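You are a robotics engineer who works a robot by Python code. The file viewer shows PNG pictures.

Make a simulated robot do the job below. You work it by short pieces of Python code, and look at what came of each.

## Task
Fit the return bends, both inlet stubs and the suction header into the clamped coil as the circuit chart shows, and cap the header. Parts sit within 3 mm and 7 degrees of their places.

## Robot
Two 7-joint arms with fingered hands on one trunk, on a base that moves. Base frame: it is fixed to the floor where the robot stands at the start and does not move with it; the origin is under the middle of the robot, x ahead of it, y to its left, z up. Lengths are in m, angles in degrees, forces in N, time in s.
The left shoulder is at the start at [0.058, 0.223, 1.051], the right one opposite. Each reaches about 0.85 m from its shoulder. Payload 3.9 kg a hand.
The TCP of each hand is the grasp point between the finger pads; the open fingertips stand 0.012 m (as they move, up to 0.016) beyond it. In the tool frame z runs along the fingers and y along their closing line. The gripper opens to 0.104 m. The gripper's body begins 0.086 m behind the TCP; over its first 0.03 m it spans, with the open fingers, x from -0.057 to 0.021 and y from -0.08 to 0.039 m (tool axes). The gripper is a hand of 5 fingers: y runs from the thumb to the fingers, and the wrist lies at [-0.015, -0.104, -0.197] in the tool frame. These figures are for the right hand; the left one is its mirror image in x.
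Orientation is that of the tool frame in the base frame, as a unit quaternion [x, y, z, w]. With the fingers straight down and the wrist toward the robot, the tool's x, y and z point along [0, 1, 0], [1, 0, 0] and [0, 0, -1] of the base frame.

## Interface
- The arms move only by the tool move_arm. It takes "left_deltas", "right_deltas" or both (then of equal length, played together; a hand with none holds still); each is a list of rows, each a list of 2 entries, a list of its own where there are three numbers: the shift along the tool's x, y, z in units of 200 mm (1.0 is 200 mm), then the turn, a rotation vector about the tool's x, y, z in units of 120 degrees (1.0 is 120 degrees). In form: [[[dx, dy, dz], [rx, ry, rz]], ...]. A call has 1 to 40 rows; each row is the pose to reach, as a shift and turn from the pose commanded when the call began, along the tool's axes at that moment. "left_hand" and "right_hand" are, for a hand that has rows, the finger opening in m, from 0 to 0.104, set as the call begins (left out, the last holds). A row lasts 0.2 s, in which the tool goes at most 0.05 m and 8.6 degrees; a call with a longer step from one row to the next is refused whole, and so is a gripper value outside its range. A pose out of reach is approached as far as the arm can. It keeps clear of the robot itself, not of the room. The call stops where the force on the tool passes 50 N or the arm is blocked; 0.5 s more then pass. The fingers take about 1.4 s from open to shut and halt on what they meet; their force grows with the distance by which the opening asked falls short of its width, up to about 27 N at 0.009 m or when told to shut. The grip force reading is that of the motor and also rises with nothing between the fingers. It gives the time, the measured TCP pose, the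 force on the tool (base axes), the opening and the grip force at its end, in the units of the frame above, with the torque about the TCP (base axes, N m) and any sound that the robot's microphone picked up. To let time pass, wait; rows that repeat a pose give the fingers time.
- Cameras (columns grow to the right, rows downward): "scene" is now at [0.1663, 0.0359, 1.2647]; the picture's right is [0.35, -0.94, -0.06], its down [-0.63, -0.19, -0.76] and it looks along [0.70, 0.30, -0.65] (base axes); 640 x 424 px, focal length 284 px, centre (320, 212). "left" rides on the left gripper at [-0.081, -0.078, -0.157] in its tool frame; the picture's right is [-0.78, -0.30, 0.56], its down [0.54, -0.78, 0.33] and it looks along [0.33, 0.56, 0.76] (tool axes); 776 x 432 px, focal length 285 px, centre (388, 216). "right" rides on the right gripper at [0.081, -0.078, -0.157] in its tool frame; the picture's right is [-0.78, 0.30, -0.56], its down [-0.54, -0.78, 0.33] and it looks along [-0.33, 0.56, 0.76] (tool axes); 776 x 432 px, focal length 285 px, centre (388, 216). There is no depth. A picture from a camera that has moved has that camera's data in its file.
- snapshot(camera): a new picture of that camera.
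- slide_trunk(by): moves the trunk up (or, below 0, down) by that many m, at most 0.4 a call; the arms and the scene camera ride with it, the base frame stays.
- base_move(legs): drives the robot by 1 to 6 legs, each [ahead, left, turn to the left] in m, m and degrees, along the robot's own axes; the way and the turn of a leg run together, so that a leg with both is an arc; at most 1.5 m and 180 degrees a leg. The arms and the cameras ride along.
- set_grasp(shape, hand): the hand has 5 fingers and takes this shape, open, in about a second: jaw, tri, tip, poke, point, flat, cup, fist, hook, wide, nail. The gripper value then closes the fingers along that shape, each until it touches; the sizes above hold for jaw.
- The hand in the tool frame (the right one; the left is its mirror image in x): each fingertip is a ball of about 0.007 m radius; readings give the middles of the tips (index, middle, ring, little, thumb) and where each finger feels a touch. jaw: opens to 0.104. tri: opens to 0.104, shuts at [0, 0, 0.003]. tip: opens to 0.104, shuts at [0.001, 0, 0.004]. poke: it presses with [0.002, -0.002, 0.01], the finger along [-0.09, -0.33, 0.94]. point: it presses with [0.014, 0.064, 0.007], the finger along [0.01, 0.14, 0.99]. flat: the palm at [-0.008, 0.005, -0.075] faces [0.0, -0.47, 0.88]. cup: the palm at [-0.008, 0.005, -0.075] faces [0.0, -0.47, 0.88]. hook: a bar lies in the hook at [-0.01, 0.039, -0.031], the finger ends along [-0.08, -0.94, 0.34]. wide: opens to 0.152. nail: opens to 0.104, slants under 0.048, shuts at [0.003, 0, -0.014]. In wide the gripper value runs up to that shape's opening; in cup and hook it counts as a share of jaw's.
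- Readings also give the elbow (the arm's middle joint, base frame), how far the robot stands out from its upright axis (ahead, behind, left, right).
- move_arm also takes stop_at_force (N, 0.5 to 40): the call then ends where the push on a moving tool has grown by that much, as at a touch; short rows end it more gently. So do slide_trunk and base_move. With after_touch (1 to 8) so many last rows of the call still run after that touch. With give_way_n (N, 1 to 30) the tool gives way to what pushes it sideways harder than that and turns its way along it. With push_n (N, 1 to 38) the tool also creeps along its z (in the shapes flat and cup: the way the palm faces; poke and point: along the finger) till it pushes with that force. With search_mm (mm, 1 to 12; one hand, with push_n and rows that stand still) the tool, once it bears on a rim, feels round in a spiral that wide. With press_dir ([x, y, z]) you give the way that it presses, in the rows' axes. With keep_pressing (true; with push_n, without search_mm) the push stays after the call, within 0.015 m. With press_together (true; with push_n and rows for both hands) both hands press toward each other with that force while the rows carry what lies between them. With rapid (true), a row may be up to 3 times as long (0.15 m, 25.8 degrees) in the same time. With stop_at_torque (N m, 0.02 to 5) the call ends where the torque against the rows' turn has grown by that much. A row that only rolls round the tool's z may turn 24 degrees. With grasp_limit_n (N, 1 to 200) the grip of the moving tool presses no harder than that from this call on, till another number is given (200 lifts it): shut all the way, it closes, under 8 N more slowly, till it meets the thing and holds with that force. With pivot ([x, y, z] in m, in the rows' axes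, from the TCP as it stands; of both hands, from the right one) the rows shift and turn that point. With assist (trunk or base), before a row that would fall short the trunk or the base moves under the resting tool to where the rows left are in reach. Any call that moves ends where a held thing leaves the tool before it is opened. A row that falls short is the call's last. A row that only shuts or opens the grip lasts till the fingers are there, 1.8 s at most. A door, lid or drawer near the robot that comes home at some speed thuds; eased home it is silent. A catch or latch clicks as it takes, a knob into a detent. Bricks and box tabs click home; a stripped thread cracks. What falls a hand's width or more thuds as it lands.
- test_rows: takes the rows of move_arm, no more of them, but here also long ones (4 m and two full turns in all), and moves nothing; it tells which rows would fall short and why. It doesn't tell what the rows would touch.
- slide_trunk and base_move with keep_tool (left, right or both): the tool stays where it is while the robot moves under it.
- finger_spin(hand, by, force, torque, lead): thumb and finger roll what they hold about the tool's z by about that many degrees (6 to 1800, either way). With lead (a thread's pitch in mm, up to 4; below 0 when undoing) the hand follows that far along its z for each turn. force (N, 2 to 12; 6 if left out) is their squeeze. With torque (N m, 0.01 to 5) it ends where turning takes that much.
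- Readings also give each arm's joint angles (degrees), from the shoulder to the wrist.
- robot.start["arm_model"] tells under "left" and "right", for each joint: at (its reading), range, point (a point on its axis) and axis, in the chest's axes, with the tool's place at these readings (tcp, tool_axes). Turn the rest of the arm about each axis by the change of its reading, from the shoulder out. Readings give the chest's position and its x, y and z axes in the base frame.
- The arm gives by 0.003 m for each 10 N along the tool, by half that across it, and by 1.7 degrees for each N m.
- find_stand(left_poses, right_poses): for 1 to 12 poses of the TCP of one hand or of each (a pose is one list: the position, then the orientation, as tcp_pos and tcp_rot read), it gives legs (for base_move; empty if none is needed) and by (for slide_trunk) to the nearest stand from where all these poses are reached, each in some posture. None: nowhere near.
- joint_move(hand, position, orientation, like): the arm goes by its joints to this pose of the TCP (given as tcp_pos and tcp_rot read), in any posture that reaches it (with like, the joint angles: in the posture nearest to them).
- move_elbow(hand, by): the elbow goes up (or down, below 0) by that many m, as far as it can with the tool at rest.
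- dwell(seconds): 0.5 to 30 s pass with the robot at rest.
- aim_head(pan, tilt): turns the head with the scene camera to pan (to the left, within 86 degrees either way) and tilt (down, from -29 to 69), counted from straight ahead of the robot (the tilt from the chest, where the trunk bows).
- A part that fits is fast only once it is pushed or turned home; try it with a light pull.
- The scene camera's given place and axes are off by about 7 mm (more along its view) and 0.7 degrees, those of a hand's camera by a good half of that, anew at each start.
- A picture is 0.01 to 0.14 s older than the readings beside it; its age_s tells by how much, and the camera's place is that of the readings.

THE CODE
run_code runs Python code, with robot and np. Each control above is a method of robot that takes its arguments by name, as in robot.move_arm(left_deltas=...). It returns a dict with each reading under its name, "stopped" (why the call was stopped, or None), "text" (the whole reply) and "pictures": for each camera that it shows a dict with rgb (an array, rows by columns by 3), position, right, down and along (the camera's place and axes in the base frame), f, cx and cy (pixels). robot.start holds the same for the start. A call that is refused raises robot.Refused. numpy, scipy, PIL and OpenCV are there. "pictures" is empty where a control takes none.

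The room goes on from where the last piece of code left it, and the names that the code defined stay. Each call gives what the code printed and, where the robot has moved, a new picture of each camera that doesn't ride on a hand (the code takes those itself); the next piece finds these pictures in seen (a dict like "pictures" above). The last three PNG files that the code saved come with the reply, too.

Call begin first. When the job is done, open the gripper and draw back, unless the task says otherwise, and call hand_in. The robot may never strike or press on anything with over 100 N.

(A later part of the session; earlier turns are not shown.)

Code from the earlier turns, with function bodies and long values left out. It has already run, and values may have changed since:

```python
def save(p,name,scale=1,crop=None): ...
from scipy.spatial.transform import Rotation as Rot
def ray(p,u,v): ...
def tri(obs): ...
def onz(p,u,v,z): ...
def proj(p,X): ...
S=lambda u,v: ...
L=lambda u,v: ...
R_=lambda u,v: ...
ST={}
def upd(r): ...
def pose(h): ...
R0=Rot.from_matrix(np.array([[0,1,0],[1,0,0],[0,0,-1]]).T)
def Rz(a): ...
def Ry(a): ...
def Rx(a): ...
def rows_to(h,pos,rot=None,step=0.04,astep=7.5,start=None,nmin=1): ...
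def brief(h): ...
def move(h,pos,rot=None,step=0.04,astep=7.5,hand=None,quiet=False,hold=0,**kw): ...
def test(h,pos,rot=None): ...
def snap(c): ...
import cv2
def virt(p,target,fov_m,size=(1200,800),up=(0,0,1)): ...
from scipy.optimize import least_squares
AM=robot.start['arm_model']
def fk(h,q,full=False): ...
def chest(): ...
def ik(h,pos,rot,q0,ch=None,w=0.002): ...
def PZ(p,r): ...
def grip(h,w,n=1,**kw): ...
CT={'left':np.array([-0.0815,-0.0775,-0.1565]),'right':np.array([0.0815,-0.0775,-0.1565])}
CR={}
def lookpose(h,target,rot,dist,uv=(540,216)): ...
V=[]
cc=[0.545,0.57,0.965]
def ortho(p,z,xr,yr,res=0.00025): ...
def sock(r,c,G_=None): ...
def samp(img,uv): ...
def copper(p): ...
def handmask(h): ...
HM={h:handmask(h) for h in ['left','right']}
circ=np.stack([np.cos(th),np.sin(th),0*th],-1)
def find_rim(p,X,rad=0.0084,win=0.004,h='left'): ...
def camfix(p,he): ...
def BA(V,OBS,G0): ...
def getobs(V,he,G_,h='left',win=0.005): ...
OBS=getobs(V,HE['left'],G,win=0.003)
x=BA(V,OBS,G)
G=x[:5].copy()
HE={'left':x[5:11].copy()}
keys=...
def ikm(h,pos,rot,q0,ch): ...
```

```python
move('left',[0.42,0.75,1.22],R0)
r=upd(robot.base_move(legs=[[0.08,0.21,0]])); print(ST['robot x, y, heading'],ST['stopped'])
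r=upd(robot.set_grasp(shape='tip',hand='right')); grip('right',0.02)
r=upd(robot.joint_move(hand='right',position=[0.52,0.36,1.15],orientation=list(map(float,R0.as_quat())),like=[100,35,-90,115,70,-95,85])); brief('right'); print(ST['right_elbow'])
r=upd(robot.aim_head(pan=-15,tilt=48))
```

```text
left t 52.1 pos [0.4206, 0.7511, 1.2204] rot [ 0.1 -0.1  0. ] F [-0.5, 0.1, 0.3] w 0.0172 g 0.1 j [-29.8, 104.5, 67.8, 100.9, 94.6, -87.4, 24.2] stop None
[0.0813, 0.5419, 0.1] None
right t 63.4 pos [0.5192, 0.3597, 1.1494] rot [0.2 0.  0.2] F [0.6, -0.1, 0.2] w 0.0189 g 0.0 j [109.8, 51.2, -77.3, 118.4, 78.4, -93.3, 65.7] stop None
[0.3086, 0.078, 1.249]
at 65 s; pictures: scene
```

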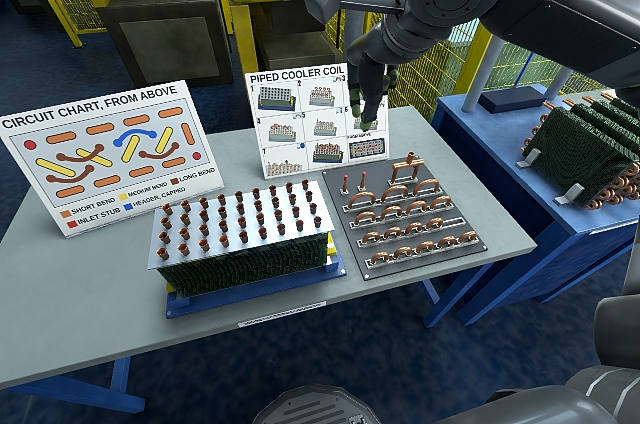

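```python
VR=[]
views3=[(R0,0.30,cc,(236,216)),(Rz(35)*R0,0.30,cc,(236,216)),(Rz(-25)*R0,0.30,cc,(236,216)),(Ry(18)*R0,0.30,cc,(236,216)),(Rz(20)*Ry(-18)*Rx(10)*R0,0.33,cc,(236,216)),
        (R0,0.45,cc,(236,216)),(Rz(65)*R0,0.30,cc,(216,250)),(Rz(10)*R0,0.235,[0.545,0.52,0.96],(256,230)),(Rz(0)*R0,0.23,[0.545,0.66,0.96],(296,260))]
for rot,dist,tg,uv in views3:
    t=lookpose('right',tg,rot,dist,uv); s=test('right',t,rot).split('\n')[0]; print(t,s)
    if 'every' in s and t[2]>1.01:
        move('right',t,rot); VR.append(snap('right'))
save(np.vstack([np.hstack([VR[-1]['rgb'],VR[-2]['rgb']]),np.hstack([VR[0]['rgb'],VR[1]['rgb']])]),'c.png')
```

```text
[0.5175 0.4675 1.0887] every row is in reach
right t 66.1 pos [0.5168, 0.4677, 1.0884] rot [-0.3  0.   0. ] F [-0.4, 0.0, 0.5] w 0.0189 g 0.1 j [104.2, 33.5, -82.1, 118.7, 69.0, -94.6, 82.9] stop None
[0.5813 0.4703 1.0887] every row is in reach
right t 67.6 pos [0.5831, 0.4707, 1.0892] rot [ 0.4 -0.1 34.6] F [0.1, 0.3, 0.1] w 0.0189 g 0.0 j [99.8, 37.6, -78.9, 102.4, 79.9, -72.0, 32.8] stop None
[0.4768 0.4887 1.0887] every row is in reach
right t 69.5 pos [0.4758, 0.4887, 1.0906] rot [ -0.1  -0.6 -25. ] F [0.1, -0.4, 0.6] w 0.0189 g 0.1 j [115.6, 22.2, -90.1, 119.0, 80.2, -106.1, 117.5] stop None
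[0.5571 0.4675 1.0912] every row is in reach
right t 71.0 pos [0.5592, 0.4663, 1.0866] rot [-0.2 18.6  0.2] F [0.1, 0.6, -0.3] w 0.0189 g 0.0 j [110.6, 27.9, -90.5, 93.5, 89.8, -89.5, 65.4] stop None
[0.5172 0.4222 1.0781] every row is in reach
right t 72.9 pos [0.516, 0.4211, 1.0792] rot [ 12.8 -16.1  21.3] F [-0.6, -0.6, -0.1] w 0.0189 g 0.1 j [100.3, 61.7, -85.9, 133.4, 58.0, -56.7, 65.8] stop None
[0.465  0.4571 1.2289] every row is in reach
right t 75.2 pos [0.4653, 0.4566, 1.2283] rot [0.5 0.  0. ] F [0.0, 0.1, 0.1] w 0.0189 g 0.1 j [128.5, 34.4, -80.3, 113.1, 93.0, -98.4, 79.3] stop None
[0.6372 0.5327 1.0991] every row is in reach
right t 78.2 pos [0.6362, 0.5349, 1.1023] rot [ 0.2  0.  65. ] F [-0.2, 0.0, -1.1] w 0.0189 g 0.1 j [98.5, 21.7, -76.2, 72.7, 99.1, -70.8, -13.3] stop None
[0.5558 0.4395 1.0242] every row is in reach
right t 80.2 pos [0.5565, 0.4376, 1.0224] rot [-0.2 -0.4  9.8] F [0.1, 0.4, 0.9] w 0.0189 g 0.1 j [101.6, 41.5, -90.6, 116.6, 63.8, -76.9, 68.9] stop None
[0.549  0.6146 1.0184] every row is in reach
right t 81.9 pos [0.548, 0.6123, 1.0172] rot [-0.3  0.5  0.4] F [-0.2, 0.1, 1.0] w 0.0189 g 0.0 j [101.7, 8.1, -91.1, 98.4, 62.4, -89.1, 90.4] stop None
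at 82 s; pictures: scene, c.png
```

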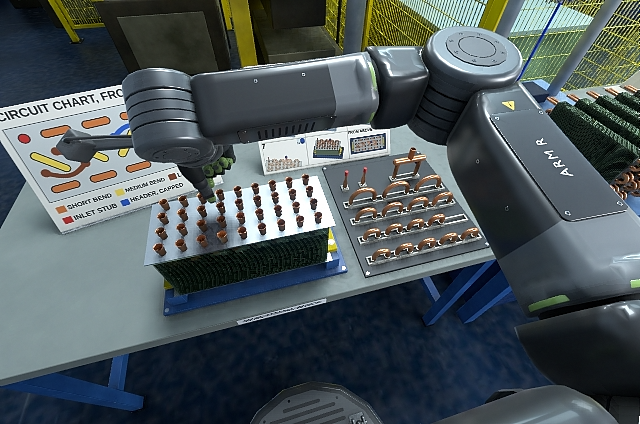

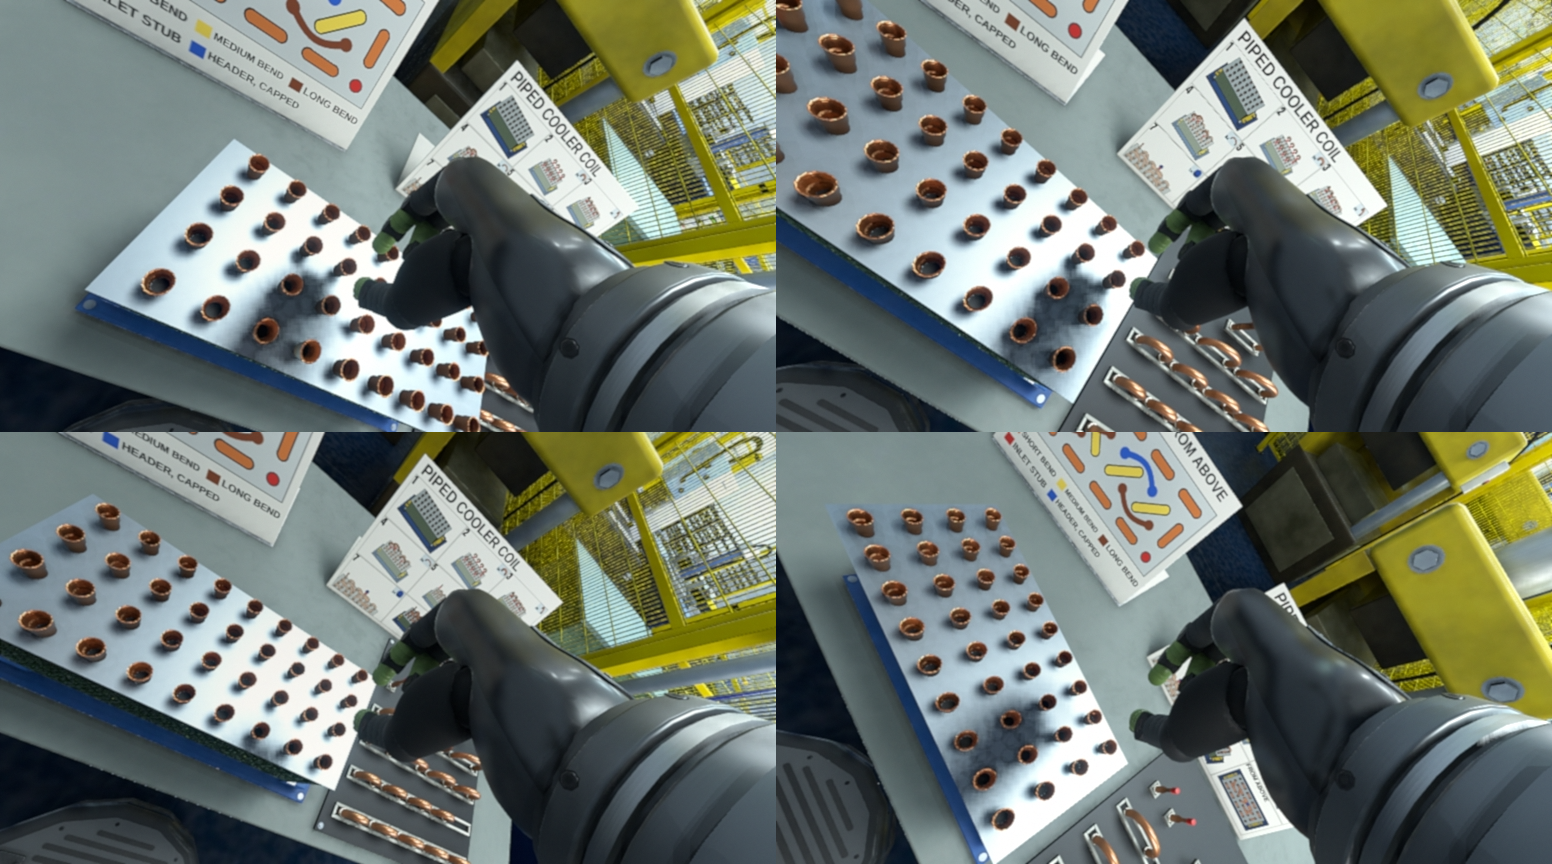

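```python
GL=G.copy()
OR=getobs(VR,np.zeros(6),G,'right',win=0.007)
xr=BA(VR,OR,G)
OR=getobs(VR,xr[5:11],xr[:5],'right',win=0.003)
xr=BA(VR,OR,xr[:5]); print(xr[4])
for p in VR:
    t,r=p['tcp']; print(r.inv().apply(p['position']-t)*1000, (CR['right'].inv()*r.inv()*Rot.from_matrix(np.array([p['right'],p['down'],p['along']]).T)).as_rotvec(degrees=True))
```

```text
0 32 [ 0.2     5.25    0.     31.4902] [1.5201 1.6217 0.     3.8621]
1 36 [-2.55    5.2     0.     30.2465] [1.4952 1.7658 0.     3.1108]
2 30 [ 2.5     4.9     0.     33.4808] [1.6675 1.6723 0.     4.7481]
3 32 [ 0.05    4.6     0.     33.0403] [1.2542 1.9671 0.     2.9989]
4 34 [-3.05    4.35    0.     25.3069] [1.3909 1.31   0.     3.6989]
5 36 [ 0.8     5.1     0.     26.5369] [1.5148 1.3386 0.     2.9479]
6 32 [-4.55    3.35    0.     26.5318] [1.3585 1.8676 0.     5.128 ]
7 27 [-0.8    4.     0.    32.282] [1.308  2.1607 0.     4.4131]
8 20 [ 0.8    6.2    0.    27.912] [ 2.7114  5.5415  0.     12.5823]
G [ 0.5431  0.5737  0.9596 -0.1849  0.035 ] [  0.4694   0.481    1.591  219.795    0.1073]
he [ 4.1089  4.8368 -1.8941] [ 0.3333  0.1399 -0.2676] [1.3129 1.0295 1.6111] [0.1857 0.141  0.1692]
[[ 0.1187  0.0578  0.0946 -0.009   0.0255 -0.0026]
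 [ 0.0606  0.3751 -0.0218 -0.0205  0.0109 -0.0195]
 [ 0.0978  0.274  -0.0848 -0.0048  0.0006 -0.047 ]
 [ 0.2322 -0.9145 -0.0051  0.0589  0.0146  0.0167]
 [ 0.159  -0.324   0.181   0.0116  0.0852  0.0108]
 [-0.3166  0.3068 -0.1486 -0.0461 -0.0645 -0.0186]
 [-0.0248  0.0058 -0.0713  0.0019 -0.0118 -0.0104]
 [-0.1339 -0.5732 -0.5029  0.0321 -0.0287  0.0173]
 [-0.1938  0.2093  0.6957 -0.0068 -0.0129  0.0465]]
rms px 0.3650592450663498
0 33 [-0.2     0.5     0.     35.7001] [0.2807 0.2295 0.     3.8958]
1 36 [ 0.      0.8     0.     34.2801] [0.1619 0.2128 0.     3.8326]
2 30 [ 0.3     0.2     0.     34.2746] [0.3383 0.1647 0.     5.6751]
3 33 [-1.4   -0.2    0.    38.113] [0.1507 0.1879 0.     3.423 ]
4 35 [-0.9     0.1     0.     27.8665] [0.3491 0.2993 0.     4.134 ]
5 36 [ 1.1  -0.2   0.   27.46] [0.28   0.1908 0.     3.3861]
6 33 [-0.1     0.3     0.     30.5465] [0.2255 0.2266 0.     5.242 ]
7 27 [-0.4    -0.5     0.     39.5286] [0.179  0.263  0.     4.0578]
8 20 [-0.25    0.3     0.     37.4639] [0.3186 0.7175 0.     5.4499]
G [ 0.5428  0.574   0.9598 -0.0902  0.035 ] [  0.4508   0.4835   1.5324 171.3776   0.0893]
he [ 3.4866  4.579  -2.8177] [ 0.3946  0.3029 -0.4533] [1.1664 0.7503 1.456 ] [0.1187 0.0874 0.1357]
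[[ 0.105   0.104   0.1705  0.0047  0.0201 -0.0102]
 [ 0.0363  0.3751  0.0003 -0.0224  0.0029 -0.0107]
 [-0.0327  0.3479 -0.0348 -0.0047 -0.0054 -0.0482]
 [ 0.1448 -0.826   0.219   0.044   0.0042  0.0459]
 [ 0.0751 -0.3508  0.186   0.014   0.0459  0.0117]
 [-0.4402  0.2634 -0.3416 -0.0592 -0.1114 -0.0033]
 [ 0.0633 -0.0141 -0.2939  0.0203 -0.0134 -0.0053]
 [-0.1056 -0.4407  0.0154  0.0247 -0.0014  0.0335]
 [ 0.0616  0.128  -0.0388 -0.0226  0.0157 -0.0187]]
rms px 0.21724124183167118
0.03502522365820362
[  81.4087  -77.1    -157.7631] [-0.0074  0.0159  0.1112]
[  79.4218  -78.0346 -157.9705] [ 0.0583  0.0145 -0.07  ]
[  80.7015  -77.6257 -156.5206] [0.0327 0.0835 0.0713]
[  80.9094  -78.3673 -157.179 ] [0.0813 0.0822 0.0998]
[  80.7756  -79.3091 -157.0994] [0.1127 0.0046 0.0498]
[  80.7397  -77.9    -157.5205] [0.1795 0.0505 0.1422]
[  79.7968  -78.4235 -155.3295] [-0.0346  0.1917 -0.0508]
[  79.859   -77.7609 -157.3108] [ 0.1387  0.0115 -0.0171]
[  80.552   -77.0644 -157.3061] [ 0.0886 -0.0714  0.1002]
at 82 s; pictures: none, as the robot has not moved
```

```python
HE['right']=xr[5:11].copy(); G=xr[:5].copy(); G[3]=0.0
def fix(p,h): return camfix(p,HE[h])
move('right',[0.53,0.3,1.08],R0)
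T=[]
views4=[(R0,0.34,[0.55,0.17,0.8],(236,216)),(Rz(35)*R0,0.34,[0.55,0.17,0.8],(236,216)),(Ry(15)*Rz(10)*R0,0.36,[0.62,0.17,0.8],(236,216)),(Rz(10)*Ry(-15)*R0,0.38,[0.68,0.17,0.8],(236,170)),(Rz(70)*R0,0.36,[0.58,0.17,0.8],(236,216))]
for rot,dist,tg,uv in views4:
    t=lookpose('right',tg,rot,dist,uv); s=test('right',t,rot).split('\n')[0]; print(t,s)
    if 'every' in s and t[2]>0.94:
        move('right',t,rot); T.append(fix(snap('right'),'right'))
save(np.vstack([np.hstack([T[-1]['rgb'],T[-2]['rgb']]),np.hstack([T[0]['rgb'],T[1]['rgb']])]),'c.png')
```

```text
right t 84.5 pos [0.5268, 0.2992, 1.0791] rot [ 0.1 -0.4  0. ] F [0.7, -0.2, -0.5] w 0.0189 g 0.0 j [104.0, 63.4, -82.4, 122.9, 71.9, -83.2, 60.0] stop None
[0.5085 0.0647 0.9611] every row is in reach
right t 87.0 pos [0.5113, 0.0674, 0.9625] rot [ 0.2  0.1 -0.4] F [-0.8, 0.2, 0.7] w 0.0189 g 0.0 j [86.4, 92.0, -86.6, 107.6, 77.5, -52.3, 20.6] stop None
[0.5764 0.06   0.9611] every row is in reach
right t 89.1 pos [0.5753, 0.0611, 0.9605] rot [-0.1  0.1 35.1] F [-0.8, 0.2, -0.1] w 0.0189 g 0.0 j [85.7, 76.8, -85.1, 77.6, 112.1, -58.6, -41.2] stop None
[0.6383 0.0565 0.9812] every row is in reach
right t 90.5 pos [0.6394, 0.0562, 0.979] rot [ 1.3 15.3  9.9] F [0.9, 1.2, -0.8] w 0.0189 g 0.1 j [97.8, 58.1, -94.4, 56.5, 99.2, -70.8, -11.7] stop None
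[0.5674 0.0116 0.9464] every row is in reach
right t 92.4 pos [0.5641, 0.0122, 0.9469] rot [  1.4 -15.2   9.7] F [0.2, -0.8, -1.1] w 0.0189 g 0.0 j [84.6, 90.2, -93.0, 90.2, 106.2, -28.5, -20.3] stop None
[0.6636 0.088  0.9798] right hand would fall short: row 6 (row 6: the arm is stretched; short by 0.003 m and 2.0 degrees; the last pose is in reach with the trunk moved by -0.05 m; with assist the robot looks for a place from which the rows are in reach)
at 92 s; pictures: scene, c.png
```

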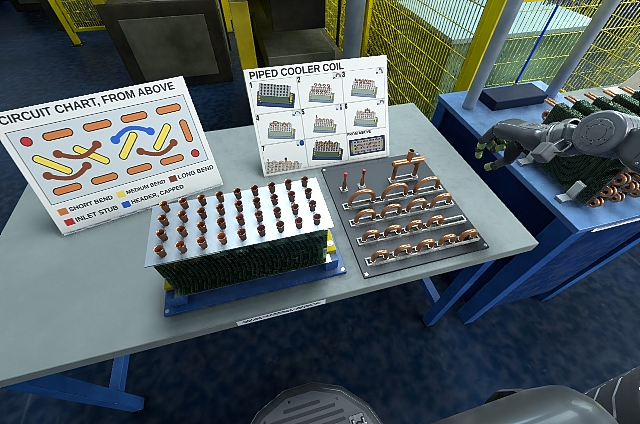

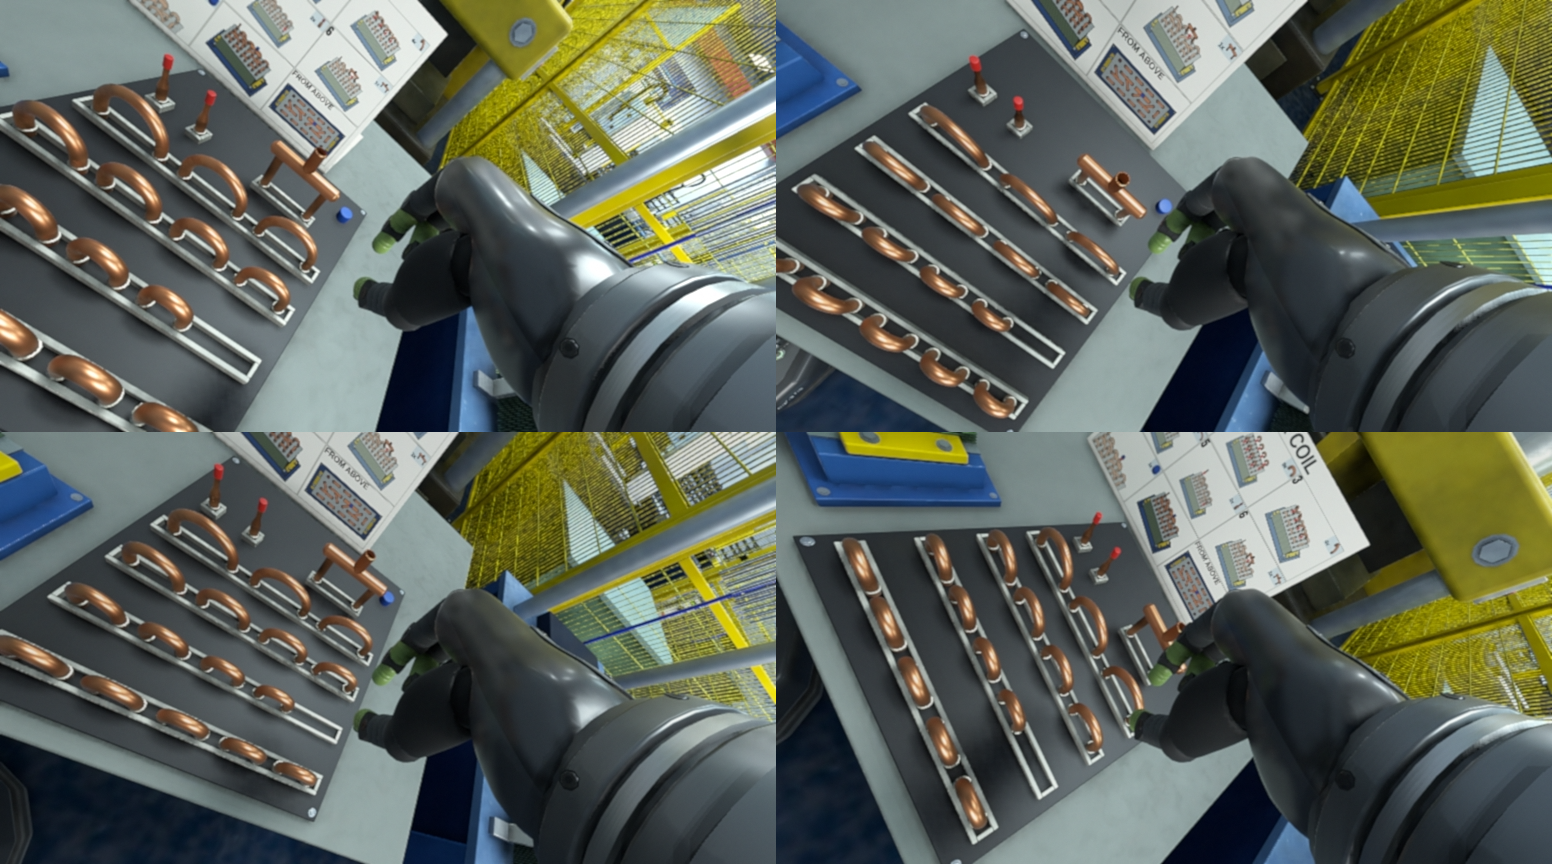

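```python
print('fr',tri([(T[0],311,812-432),(T[1],955-776,861-432)]))
print('bl',tri([(T[0],235,459-432),(T[1],1123-776,524-432),(T[2],1024-776,34),(T[3],201,73)]))
print('stub0',tri([(T[0],218,467-432),(T[1],1099-776,515-432),(T[2],974-776,60),(T[3],168,57)]))
print('stub1',tri([(T[0],263,501-432),(T[1],1117-776,550-432),(T[2],1018-776,100),(T[3],211,93)]))
print('cap',tri([(T[0],386,596-432),(T[2],1164-776,204),(T[3],345,212)]))
print('hdr',tri([(T[0],370,554-432),(T[1],1180-776,626-432),(T[2],1123-776,177),(T[3],323,151)]))
print('rack2 corner',tri([(T[0],335,742-432),(T[1],1040-776,799-432),(T[2],1054-776,368),(T[3],245,382)]))
ims=[ortho(T[i],0.785,(0.42,0.80),(-0.02,0.34),0.0005) for i in [0,2]]
save(np.hstack(ims),'a.png')
```

```text
fr (array([0.4418, 0.0085, 0.7772]), array([0.0008, 0.0008]))
bl (array([0.8168, 0.3291, 0.7673]), array([0.0024, 0.003 , 0.0014, 0.0018]))
stub0 (array([0.7132, 0.2954, 0.8378]), array([0.0014, 0.001 , 0.001 , 0.0013]))
stub1 (array([0.7134, 0.2407, 0.8382]), array([0.0016, 0.0014, 0.0008, 0.001 ]))
cap (array([0.7736, 0.0299, 0.7781]), array([0.0005, 0.0002, 0.0004]))
hdr (array([0.7138, 0.106 , 0.8791]), array([0.0013, 0.0037, 0.001 , 0.002 ]))
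rack2 corner (array([0.5189, 0.0112, 0.7713]), array([0.0015, 0.0005, 0.001 , 0.0021]))
at 92 s; pictures: a.png
```

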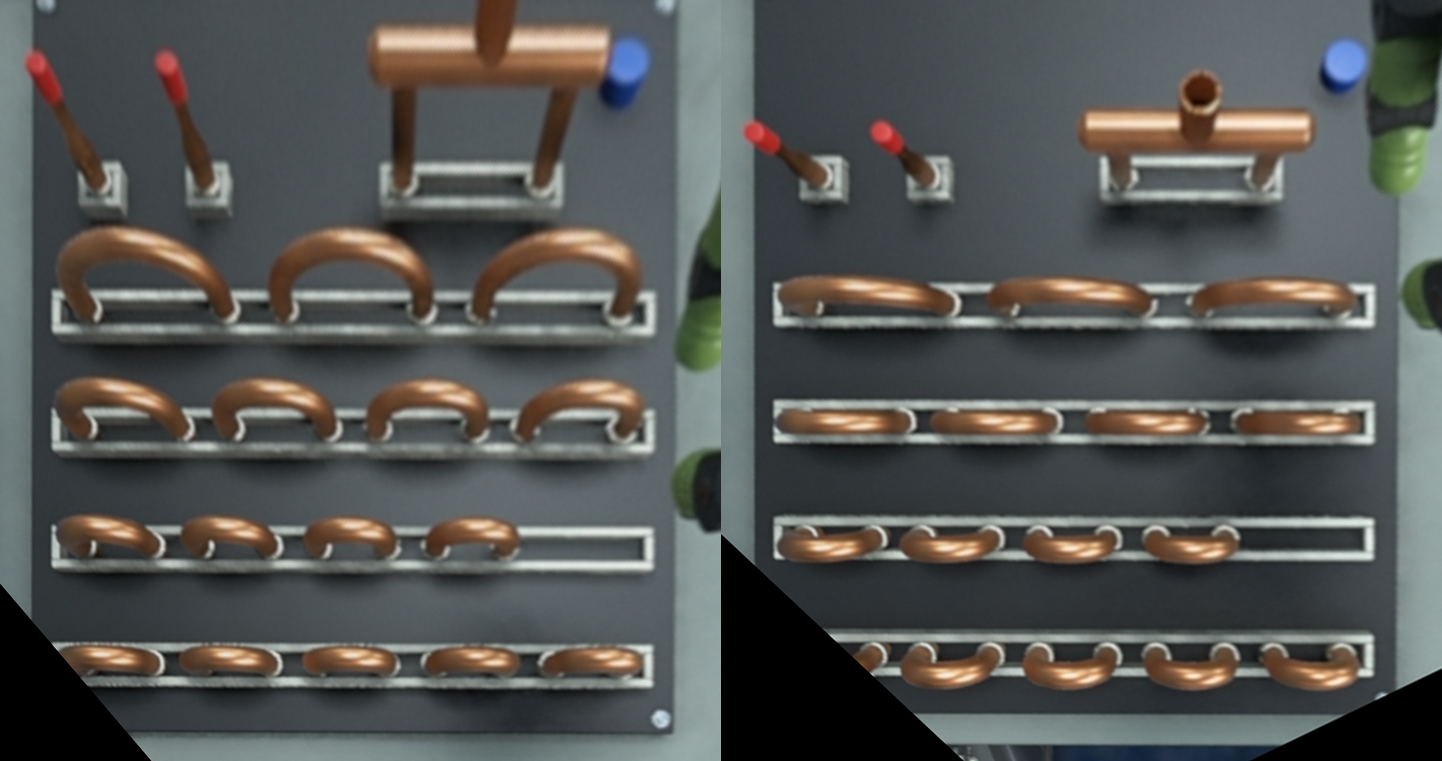

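```python
move('right',[0.50,0.08,0.95],R0)
views5=[(Rz(-10)*Ry(-15)*R0,0.24,[0.50,0.17,0.79],(236,170)),(Rz(0)*Ry(-22)*R0,0.27,[0.47,0.17,0.79],(236,216)),(Rz(0)*Ry(-20)*R0,0.33,[0.62,0.17,0.8],(260,120))]
for rot,dist,tg,uv in views5:
    t=lookpose('right',tg,rot,dist,uv); s=test('right',t,rot).split('\n')[0]; print(t,s,t+rot.apply(CT['right']))
```

```text
right t 93.5 pos [0.5005, 0.0814, 0.9491] rot [-0.2 -0.2  0.2] F [0.8, 0.0, -0.2] w 0.0189 g 0.0 j [85.2, 93.5, -87.8, 111.7, 74.0, -50.3, 24.1] stop None
[0.4356 0.0633 0.8342] every row is in reach [0.3362 0.1636 0.9653]
[0.4184 0.0696 0.8724] every row is in reach [0.2879 0.1511 0.9885]
[0.473  0.0326 0.8557] every row is in reach [0.3467 0.1141 0.9762]
at 94 s; pictures: scene
```

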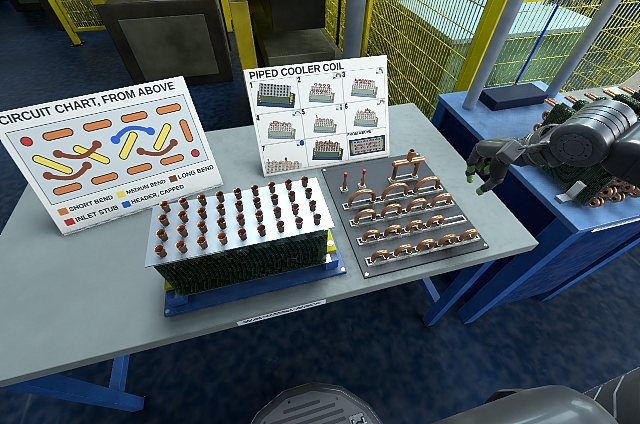

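```python
for rot,dist,tg,uv in views5:
    t=lookpose('right',tg,rot,dist,uv); t[2]=max(t[2],0.85); move('right',t,rot); T.append(fix(snap('right'),'right'))
move('right',[0.48,0.1,0.93],R0)
def vplane(p,x,yr,zr,res=0.00025):
    zs=np.arange(zr[1],zr[0],-res); ys=np.arange(yr[1],yr[0],-res)
    Y,Z=np.meshgrid(ys,zs)
    uv=proj(p,np.stack([np.full_like(Y,x),Y,Z],-1)).astype(np.float32)-0.5
    return cv2.remap(p['rgb'],uv[...,0],uv[...,1],cv2.INTER_CUBIC)
save(np.vstack([vplane(T[5],0.470,(0,0.32),(0.75,0.82)),vplane(T[4],0.530,(0,0.32),(0.75,0.82)),vplane(T[6],0.590,(0,0.32),(0.75,0.83)),vplane(T[6],0.650,(0,0.32),(0.75,0.84))]),'a.png')
save(T[5],'b.png',2)
```

```text
right t 95.1 pos [0.4336, 0.0621, 0.85] rot [ -1.  -14.8 -10. ] F [0.2, -0.7, -0.2] w 0.0189 g 0.1 j [90.4, 106.4, -120.2, 122.1, 13.3, -27.3, 75.5] stop None
right t 96.0 pos [0.4193, 0.0691, 0.8738] rot [ -0.1 -21.9   0.2] F [0.3, 0.4, -0.6] w 0.0189 g 0.1 j [91.1, 114.1, -120.6, 123.1, 5.7, -12.4, 72.2] stop None
right t 97.0 pos [0.4751, 0.0338, 0.8561] rot [  0.1 -20.1   0.1] F [1.2, -0.1, 0.4] w 0.0189 g 0.2 j [88.8, 102.3, -118.2, 109.3, 10.7, -8.7, 73.7] stop None
right t 98.4 pos [0.4789, 0.0981, 0.9306] rot [ 0.1 -0.1  0. ] F [0.9, -1.5, 0.3] w 0.0189 g 0.1 j [64.0, 96.2, -72.0, 117.5, 69.7, -45.9, 30.7] stop None
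at 98 s; pictures: scene, a.png, b.png
```

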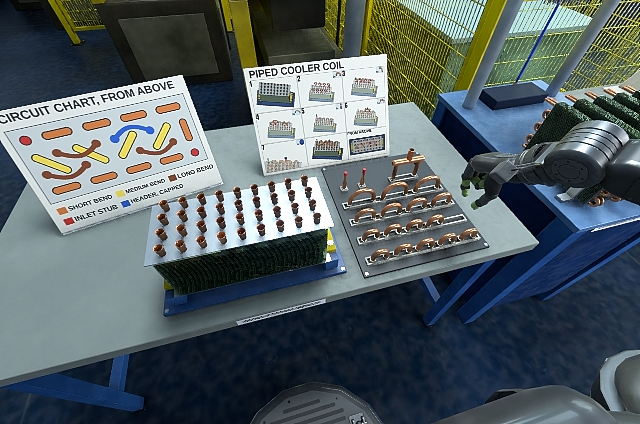

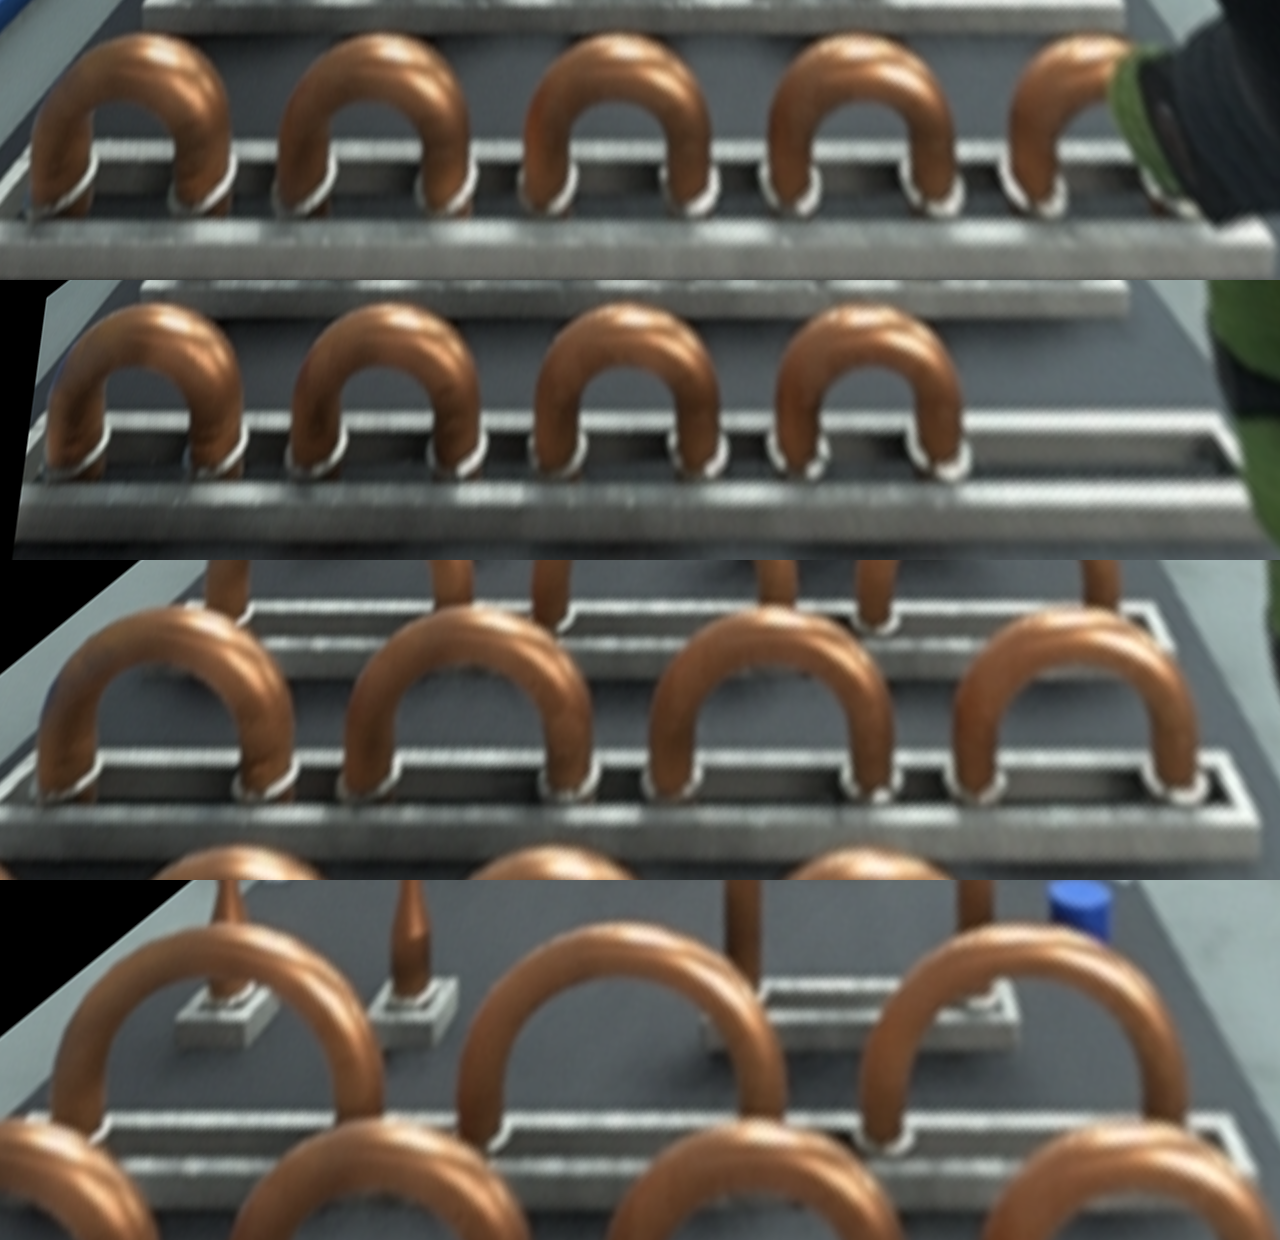

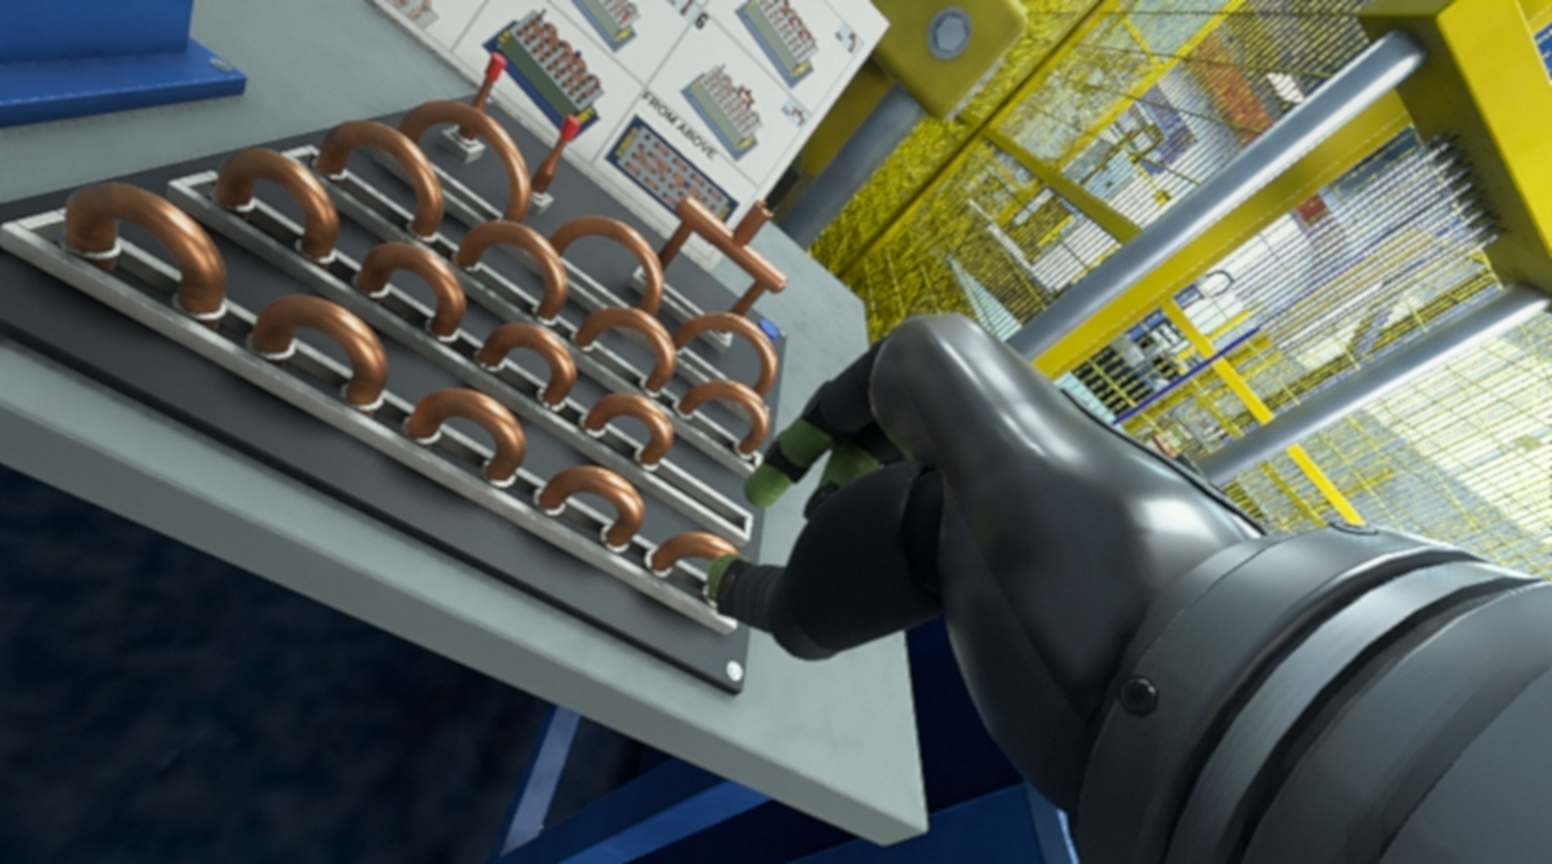

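```python
PITCH=0.035
RB={'S':PITCH/2,'M':PITCH*np.sqrt(2)/2,'L':PITCH}
def centerline(kind,leg=0.008,ds=0.002):
    R=RB[kind]; n=int(np.pi*R/ds); a=np.linspace(-np.pi/2,np.pi/2,n)
    C=np.stack([0*a,R*np.sin(a),R*(np.cos(a)-1)],-1); Tn=np.stack([0*a,np.cos(a),-np.sin(a)],-1)
    s=np.arange(ds,leg+1e-9,ds)
    for sg in(-1,1):
        C=np.r_[C,np.stack([0*s,0*s+sg*R,-R-s],-1)]; Tn=np.r_[Tn,np.tile([0,0,1.],(len(s),1))]
    return C,Tn
def chroma(p):
    if 'k' not in p:
        a=p['rgb'].astype(float); p['k']=(a[...,0]-a[...,2]+0.5*(a[...,0]-a[...,1]))/(a.sum(-1)+120)
    return p['k']
def sil(p,Cw,Tw,rt):
    v=Cw-p['position']; v/=np.linalg.norm(v,axis=1)[:,None]
    n=np.cross(Tw,v); nn=np.linalg.norm(n,axis=1); n/=nn[:,None]
    rt=np.reshape(rt,(-1,1))
    a=proj(p,np.r_[Cw+rt*n,Cw-rt*n]); c=proj(p,np.r_[Cw,Cw]); N=a-c; N/=np.linalg.norm(N,axis=1)[:,None]
    return a,N,np.r_[nn,nn]
def edges(p,a,N,win,mask=None):
    k=chroma(p); s=np.arange(-win-2,win+2.01,0.25)
    uv=a[:,None]+N[:,None]*s[None,:,None]; pr=samp(k,uv)
    g=pr[:,:-8]-pr[:,8:]; sc=s[4:-4]; g2=g*(np.abs(sc)<=win)
    j=g2.argmax(1); ii=np.arange(len(a)); gm=g2[ii,j]
    w=np.clip(g-0.5*gm[:,None],0,None)*(np.abs(sc[None]-sc[j][:,None])<=1.5); off=(w*sc).sum(1)/(w.sum(1)+1e-9)
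    e=a+N*off[:,None]
    kin=samp(k,e-N*2.0); kout=samp(k,e+N*2.0)
    H,W=k.shape
    ok=(gm>0.05)&(kin>0.12)&(kout<0.07)&(np.abs(sc[j])<win-0.1)&(e[:,0]>4)&(e[:,1]>4)&(e[:,0]<W-4)&(e[:,1]<H-4)
    if mask is not None: ok&=samp(mask,e)<0.5
    return e,ok
HMF={h:HM[h].astype(float) for h in HM}
def fit_part(views,C,Tn,pos,rot,rt=0.005,prior=(0.005,0.005,0.005,3,3,3),wins=(5,3,2,2),masks=None,rscale=None,verbose=False):
    x=np.zeros(7); pri=np.r_[prior[:3],np.radians(prior[3:]),0.0005]
    def P_(x): return pos+x[:3],Rot.from_rotvec(x[3:6])*rot
    for win in wins:
        t,r=P_(x); E=[]
        for i,p in enumerate(views):
            a,N,nn=sil(p,t+r.apply(C),r.apply(Tn),rt+x[6]); e,ok=edges(p,a,N,win,masks[i] if masks else None); ok&=nn>0.45; E.append((e,ok))
        def f(x):
            t,r=P_(x); Cw=t+r.apply(C); Tw=r.apply(Tn); res=[]
            for p,(e,ok) in zip(views,E):
                a,N,_=sil(p,Cw,Tw,rt+x[6]); res.append((((e-a)*N).sum(1))[ok]/0.5)
            return np.r_[np.concatenate(res),x/pri]
        s=least_squares(f,x,loss='soft_l1',x_scale=pri); x=s.x
    t,r=P_(x); sd=np.sqrt(np.diag(np.linalg.inv(s.jac.T@s.jac)))
    return dict(pos=t,rot=r,dr=x[6],n=[int(ok.sum()) for e,ok in E],rms=0.5*np.sqrt(np.mean(s.fun[:-7]**2)),sd=np.r_[sd[:3]*1000,np.degrees(sd[3:6])],E=E)
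I3=Rot.identity()
TR={}
init=[('S',0.470,0.804,[0.286,0.226,0.165,0.105,0.045]),('S',0.530,0.805,[0.284,0.223,0.163,0.102]),('M',0.590,0.812,[0.278,0.203,0.127,0.052]),('L',0.650,0.823,[0.265,0.164,0.064])]
cnt={'S':0,'M':0,'L':0}
for kind,x0,z0,ys in init:
    for y0 in ys:
        C,Tn=centerline(kind)
        F=fit_part(T,C,Tn,np.array([x0,y0,z0]),I3,masks=[HMF['right']]*len(T))
        nm=kind+str(cnt[kind]);cnt[kind]+=1; TR[nm]=F
        print(nm,F['pos'],np.round(F['rot'].as_rotvec(degrees=True),1),round(F['dr']*1000,2),F['n'],round(F['rms'],2))
```

```text
S0 [0.4671 0.2814 0.8059] [11.  -1.7 -1.1] 0.6 [1, 34, 0, 0, 0, 53, 0] 0.5
S1 [0.4695 0.2271 0.804 ] [-5.2  4.1  1. ] 0.7 [34, 11, 31, 0, 7, 65, 45] 0.74
S2 [0.469  0.1642 0.8044] [ 1.8  3.2 -0.6] 0.64 [36, 9, 30, 0, 24, 65, 64] 0.85
S3 [0.4677 0.1038 0.8053] [ 2.6 -0.6 -1.5] 0.29 [36, 36, 24, 22, 37, 62, 70] 0.87
S4 [0.4677 0.0458 0.8051] [-2.9  1.3 -1. ] 0.25 [34, 36, 22, 21, 25, 27, 70] 0.73
S5 [0.5298 0.2852 0.8044] [ 1.   3.3 -0.3] 0.89 [39, 18, 28, 0, 3, 52, 48] 0.83
S6 [0.5292 0.2267 0.805 ] [-6.7  6.6 -1.2] 0.58 [47, 38, 28, 22, 18, 60, 64] 0.94
S7 [0.5288 0.1652 0.8055] [-2.1  7.3 -1.7] 0.46 [42, 36, 28, 41, 32, 61, 68] 0.84
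S8 [0.5281 0.1036 0.8056] [ 3.4  2.4 -2.2] 0.48 [38, 36, 34, 32, 35, 66, 66] 0.84
M0 [0.5898 0.283  0.8114] [-12.9   5.6   0.6] 0.55 [69, 60, 51, 57, 15, 75, 71] 0.95
M1 [0.5897 0.211  0.8104] [-21.3   8.4   0.8] 0.53 [81, 81, 52, 70, 42, 70, 71] 0.85
M2 [0.5892 0.127  0.8126] [ 0.6  6.8 -0.9] 0.23 [88, 91, 50, 79, 54, 76, 84] 0.78
M3 [0.5887 0.0506 0.8123] [ 3.3  2.7 -1.3] 0.24 [87, 60, 47, 92, 59, 79, 82] 0.74
L0 [0.6495 0.2661 0.8233] [-2.2  3.4 -0.3] 0.6 [97, 115, 66, 100, 5, 94, 105] 0.78
L1 [0.6494 0.1755 0.8213] [-18.3   5.4   0.6] 0.5 [99, 110, 72, 109, 74, 99, 103] 0.76
L2 [0.6486 0.0636 0.8237] [ 1.4  2.2 -1.3] 0.48 [116, 67, 70, 119, 86, 92, 104] 0.77
at 98 s; pictures: none, as the robot has not moved
```

```python
def unfix(p,he):
    Rc=np.array([p['right'],p['down'],p['along']]).T@Rot.from_rotvec(he[3:6]).as_matrix().T
    q=dict(p); q['position']=p['position']-Rc@he[:3]; q['right'],q['down'],q['along']=Rc.T; return q
Traw=[unfix(p,HE['right']) for p in T]
names=list(TR); CL={k:centerline(k) for k in 'SML'}
xy0=np.array([[x0-0.001,y0] for kind,x0,z0,ys in init for y0 in ys])
nv=len(VR);nt=len(T)
x=np.r_[G,HE['right'],np.zeros(6*(nv+nt)),xy0.ravel(),[0.805,0.812,0.823],0.0053]
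def unpack(x):
    i=11+6*(nv+nt); return x[:5],x[5:11],x[11:i].reshape(-1,6),x[i:i+32].reshape(-1,2),dict(zip('SML',x[i+32:i+35])),x[-1]
def allC(xy,zk):
    return np.concatenate([CL[n[0]][0]+np.r_[xy[j],zk[n[0]]] for j,n in enumerate(names)]),np.concatenate([CL[n[0]][1] for n in names])
ORa=[np.array([[r,c,*uv] for i,r,c,uv in OR if i==k]) for k in range(nv)]
def socks(rc,g): return g[:3]+Rz(g[3]).apply(np.c_[(1.5-rc[:,0])*g[4],(4-rc[:,1])*g[4],0*rc[:,0]])
for win in (4,2.5,2):
    g,he,e,xy,zk,rt=unpack(x); Cw,Tw=allC(xy,zk); E=[]
    for i,p in enumerate(Traw):
        q=camfix(camfix(p,he),e[nv+i]); a,N,nn=sil(q,Cw,Tw,rt); ee,ok=edges(T[i],a,N,win,HMF['right']); E.append((ee,ok&(nn>0.45)))
    def f(x):
        g,he,e,xy,zk,rt=unpack(x); Cw,Tw=allC(xy,zk); res=[]
        for i,p in enumerate(Traw):
            q=camfix(camfix(p,he),e[nv+i]); a,N,nn=sil(q,Cw,Tw,rt); res.append(((E[i][0]-a)*N).sum(1)[E[i][1]]/1.0)
        for i,p in enumerate(VR):
            q=camfix(camfix(p,he),e[i]); res.append((proj(q,socks(ORa[i],g))-ORa[i][:,2:]).ravel()/0.4)
        return np.r_[np.concatenate(res),he[:3]/0.003,he[3:]/0.006,(e[:,:3]/0.0006).ravel(),(e[:,3:]/0.0015).ravel()]
    s=least_squares(f,x,loss='soft_l1',x_scale='jac',max_nfev=15); x=s.x
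g,he,e,xy,zk,rt=unpack(x); sd=np.sqrt(np.diag(np.linalg.inv(s.jac.T@s.jac)))
n1=sum(o.sum() for _,o in E)
print(g,sd[:3]*1000,he[:3]*1000,np.degrees(he[3:]),sd[5:8]*1000,zk,rt,np.sqrt(np.mean(s.fun[:n1]**2))); print(np.c_[e[:,:3]*1000,np.degrees(e[:,3:])]); print(dict(zip(names,xy)))
```

```text
[0.5426 0.5739 0.9595 0.0967 0.035 ] [0.5752 0.6117 1.4191] [ 3.1363  5.1563 -2.5407] [ 0.5321  0.3102 -0.5965] [0.9425 0.7842 1.2136] {'S': np.float64(0.8057011129739532), 'M': np.float64(0.8128654253137775), 'L': np.float64(0.8236787353780198)} 0.005556985406627086 0.5578779083112485
[[ 0.1489  0.1474  0.223   0.0212  0.0157  0.0015]
 [ 0.0373  0.3268  0.0333 -0.0123 -0.0072 -0.0035]
 [ 0.0401  0.349   0.0397  0.0039 -0.0058 -0.047 ]
 [ 0.2668 -0.8426  0.457   0.0558 -0.0164  0.0636]
 [ 0.1804 -0.4275  0.123   0.0067  0.032   0.0102]
 [-0.6571  0.269  -0.4634 -0.0779 -0.0812  0.0075]
 [ 0.0012 -0.1258 -0.3476  0.0382 -0.0318  0.0049]
 [-0.0707 -0.5712  0.0742  0.0416  0.0026  0.0557]
 [-0.0102  0.2527 -0.1381 -0.0594  0.0141 -0.0388]
 [-0.5792  0.7653  0.782   0.0978 -0.067  -0.1638]
 [-0.17    0.2418  0.0584 -0.06    0.1875 -0.0493]
 [ 0.8474 -0.4062 -1.9832  0.0037 -0.0539 -0.1566]
 [ 0.2826 -0.0855  0.2085  0.1296  0.1052 -0.0199]
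 [-1.7293  1.0374 -0.6441 -0.0005 -0.0433  0.1206]
 [ 0.2255 -0.0071  0.4503 -0.0637  0.0461  0.0845]
 [ 0.1667 -1.0438 -0.2045 -0.0656  0.0234  0.0239]]
{'S0': array([0.4675, 0.2843]), 'S1': array([0.4678, 0.2246]), 'S2': array([0.468 , 0.1648]), 'S3': array([0.4681, 0.1049]), 'S4': array([0.4682, 0.0448]), 'S5': array([0.5278, 0.2845]), 'S6': array([0.528 , 0.2247]), 'S7': array([0.5281, 0.1648]), 'S8': array([0.5282, 0.1048]), 'M0': array([0.588 , 0.2773]), 'M1': array([0.5883, 0.2024]), 'M2': array([0.5885, 0.1273]), 'M3': array([0.5887, 0.052 ]), 'L0': array([0.648 , 0.2646]), 'L1': array([0.6483, 0.1648]), 'L2': array([0.6487, 0.0647])}
at 98 s; pictures: none, as the robot has not moved
```

```python
G=g.copy(); HE['right']=he.copy()
TP={n:np.r_[xy[j],zk[n[0]]] for j,n in enumerate(names)}
def camR(p): 
    u,s,vt=np.linalg.svd(np.array([p['right'],p['down'],p['along']]).T); return Rot.from_matrix(u@vt)
TC={}
for h,VV in [('left',V),('right',VR+Traw)]:
    ts=[];rs=[]
    for p in VV:
        q=fix(p,h); t,r=p['tcp']; ts.append(r.inv().apply(q['position']-t)); rs.append((r.inv()*camR(q)).as_quat())
    TC[h]=(np.mean(ts,0),Rot.from_quat(rs).mean()); print(h,TC[h][0],np.std(ts,0))
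def toolof(p,h):
    r=camR(p)*TC[h][1].inv(); return p['position']-r.apply(TC[h][0]),r
def shot(h):
    p=fix(snap(h),h); t,r=toolof(p,h); t2,r2=p['tcp']
    # average the two noisy readings
    t=(t+t2)/2; r=Rot.from_quat([r.as_quat(),r2.as_quat()]).mean()
    return setcam(p,h,t,r)
def setcam(p,h,t,r):
    p['position']=t+r.apply(TC[h][0]); p['right'],p['down'],p['along']=(r*TC[h][1]).as_matrix().T; p['tool']=(t,r); return p
def overlay(p,curves,center,half=70,scale=6,pts=None):
    c=proj(p,center); u0=int(c[0])-half; v0=int(c[1])-half
    M=np.array([[scale,0,-(u0-0.5)*scale-0.5],[0,scale,-(v0-0.5)*scale-0.5]],float)
    im=cv2.warpAffine(p['rgb'],M,(2*half*scale,2*half*scale),flags=cv2.INTER_CUBIC)
    for uv,col in curves:
        for a in uv: cv2.circle(im,(int((a[0]-u0)*scale),int((a[1]-v0)*scale)),1,col,-1)
    return im
def tips_curves(p,h):
    t,r=p['tool']; out=[]
    for f in ST[h+'_fingertips']:
        X=t+r.apply(f); v=X-p['position']; v/=np.linalg.norm(v); a=np.cross(v,[0,0,1]);a/=np.linalg.norm(a);b=np.cross(v,a)
        out.append((proj(p,X+0.007*(circ[:,:1]*a+circ[:,1:2]*b)),(255,255,0)))
    return out
upd(robot.set_grasp(shape='tri',hand='right')); 
move('right',TP['S2']+[0,0,0.05],R0,hand=0.028)
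move('right',TP['S2']+[0,0,0.025],R0)
p=shot('right'); C,Tn=CL['S']
F=fit_part([p],C,Tn,TP['S2'],I3,rt=0.0055,prior=(0.004,0.004,0.0007,0.3,0.3,0.3),masks=[HMF['right']*0]); print(F['pos']-TP['S2'],F['n'],F['rms'],F['sd'],F['dr'])
print(ST['right_fingertips'])
save(overlay(p,[(sil(p,F['pos']+F['rot'].apply(C),F['rot'].apply(Tn),0.005)[0],(0,255,255))]+tips_curves(p,'right'),p['tool'][0]),'a.png')
```

```text
left [-0.0783 -0.0751 -0.1548] [0.0009 0.0005 0.0007]
right [ 0.0763 -0.0822 -0.1591] [0.0008 0.001  0.0008]
right t 101.4 pos [0.4691, 0.1642, 0.8545] rot [ 0.  -0.2  0. ] F [-0.5, -0.1, 0.3] w 0.0266 g 0.1 j [56.8, 88.7, -78.4, 123.6, 43.8, -44.2, 55.2] stop None
right t 102.2 pos [0.4692, 0.1644, 0.8298] rot [-0.2  0.4  0. ] F [0.8, 0.0, -0.1] w 0.0272 g 0.1 j [54.5, 86.6, -79.8, 121.7, 39.5, -42.9, 57.9] stop None
[-0.0005 -0.0002  0.    ] [34] 0.38558533061066574 [0.3197 0.4011 0.6931 0.2999 0.298  0.2972] 0.00016777151249075775
[[0.0082, 0.0206, 0.0042], [-0.0086, 0.021, 0.0044], [-0.0247, -0.0076, -0.0549], [-0.037, -0.0084, -0.0621], [-0.0003, -0.0222, 0.0026]]
at 102 s; pictures: scene, a.png
```

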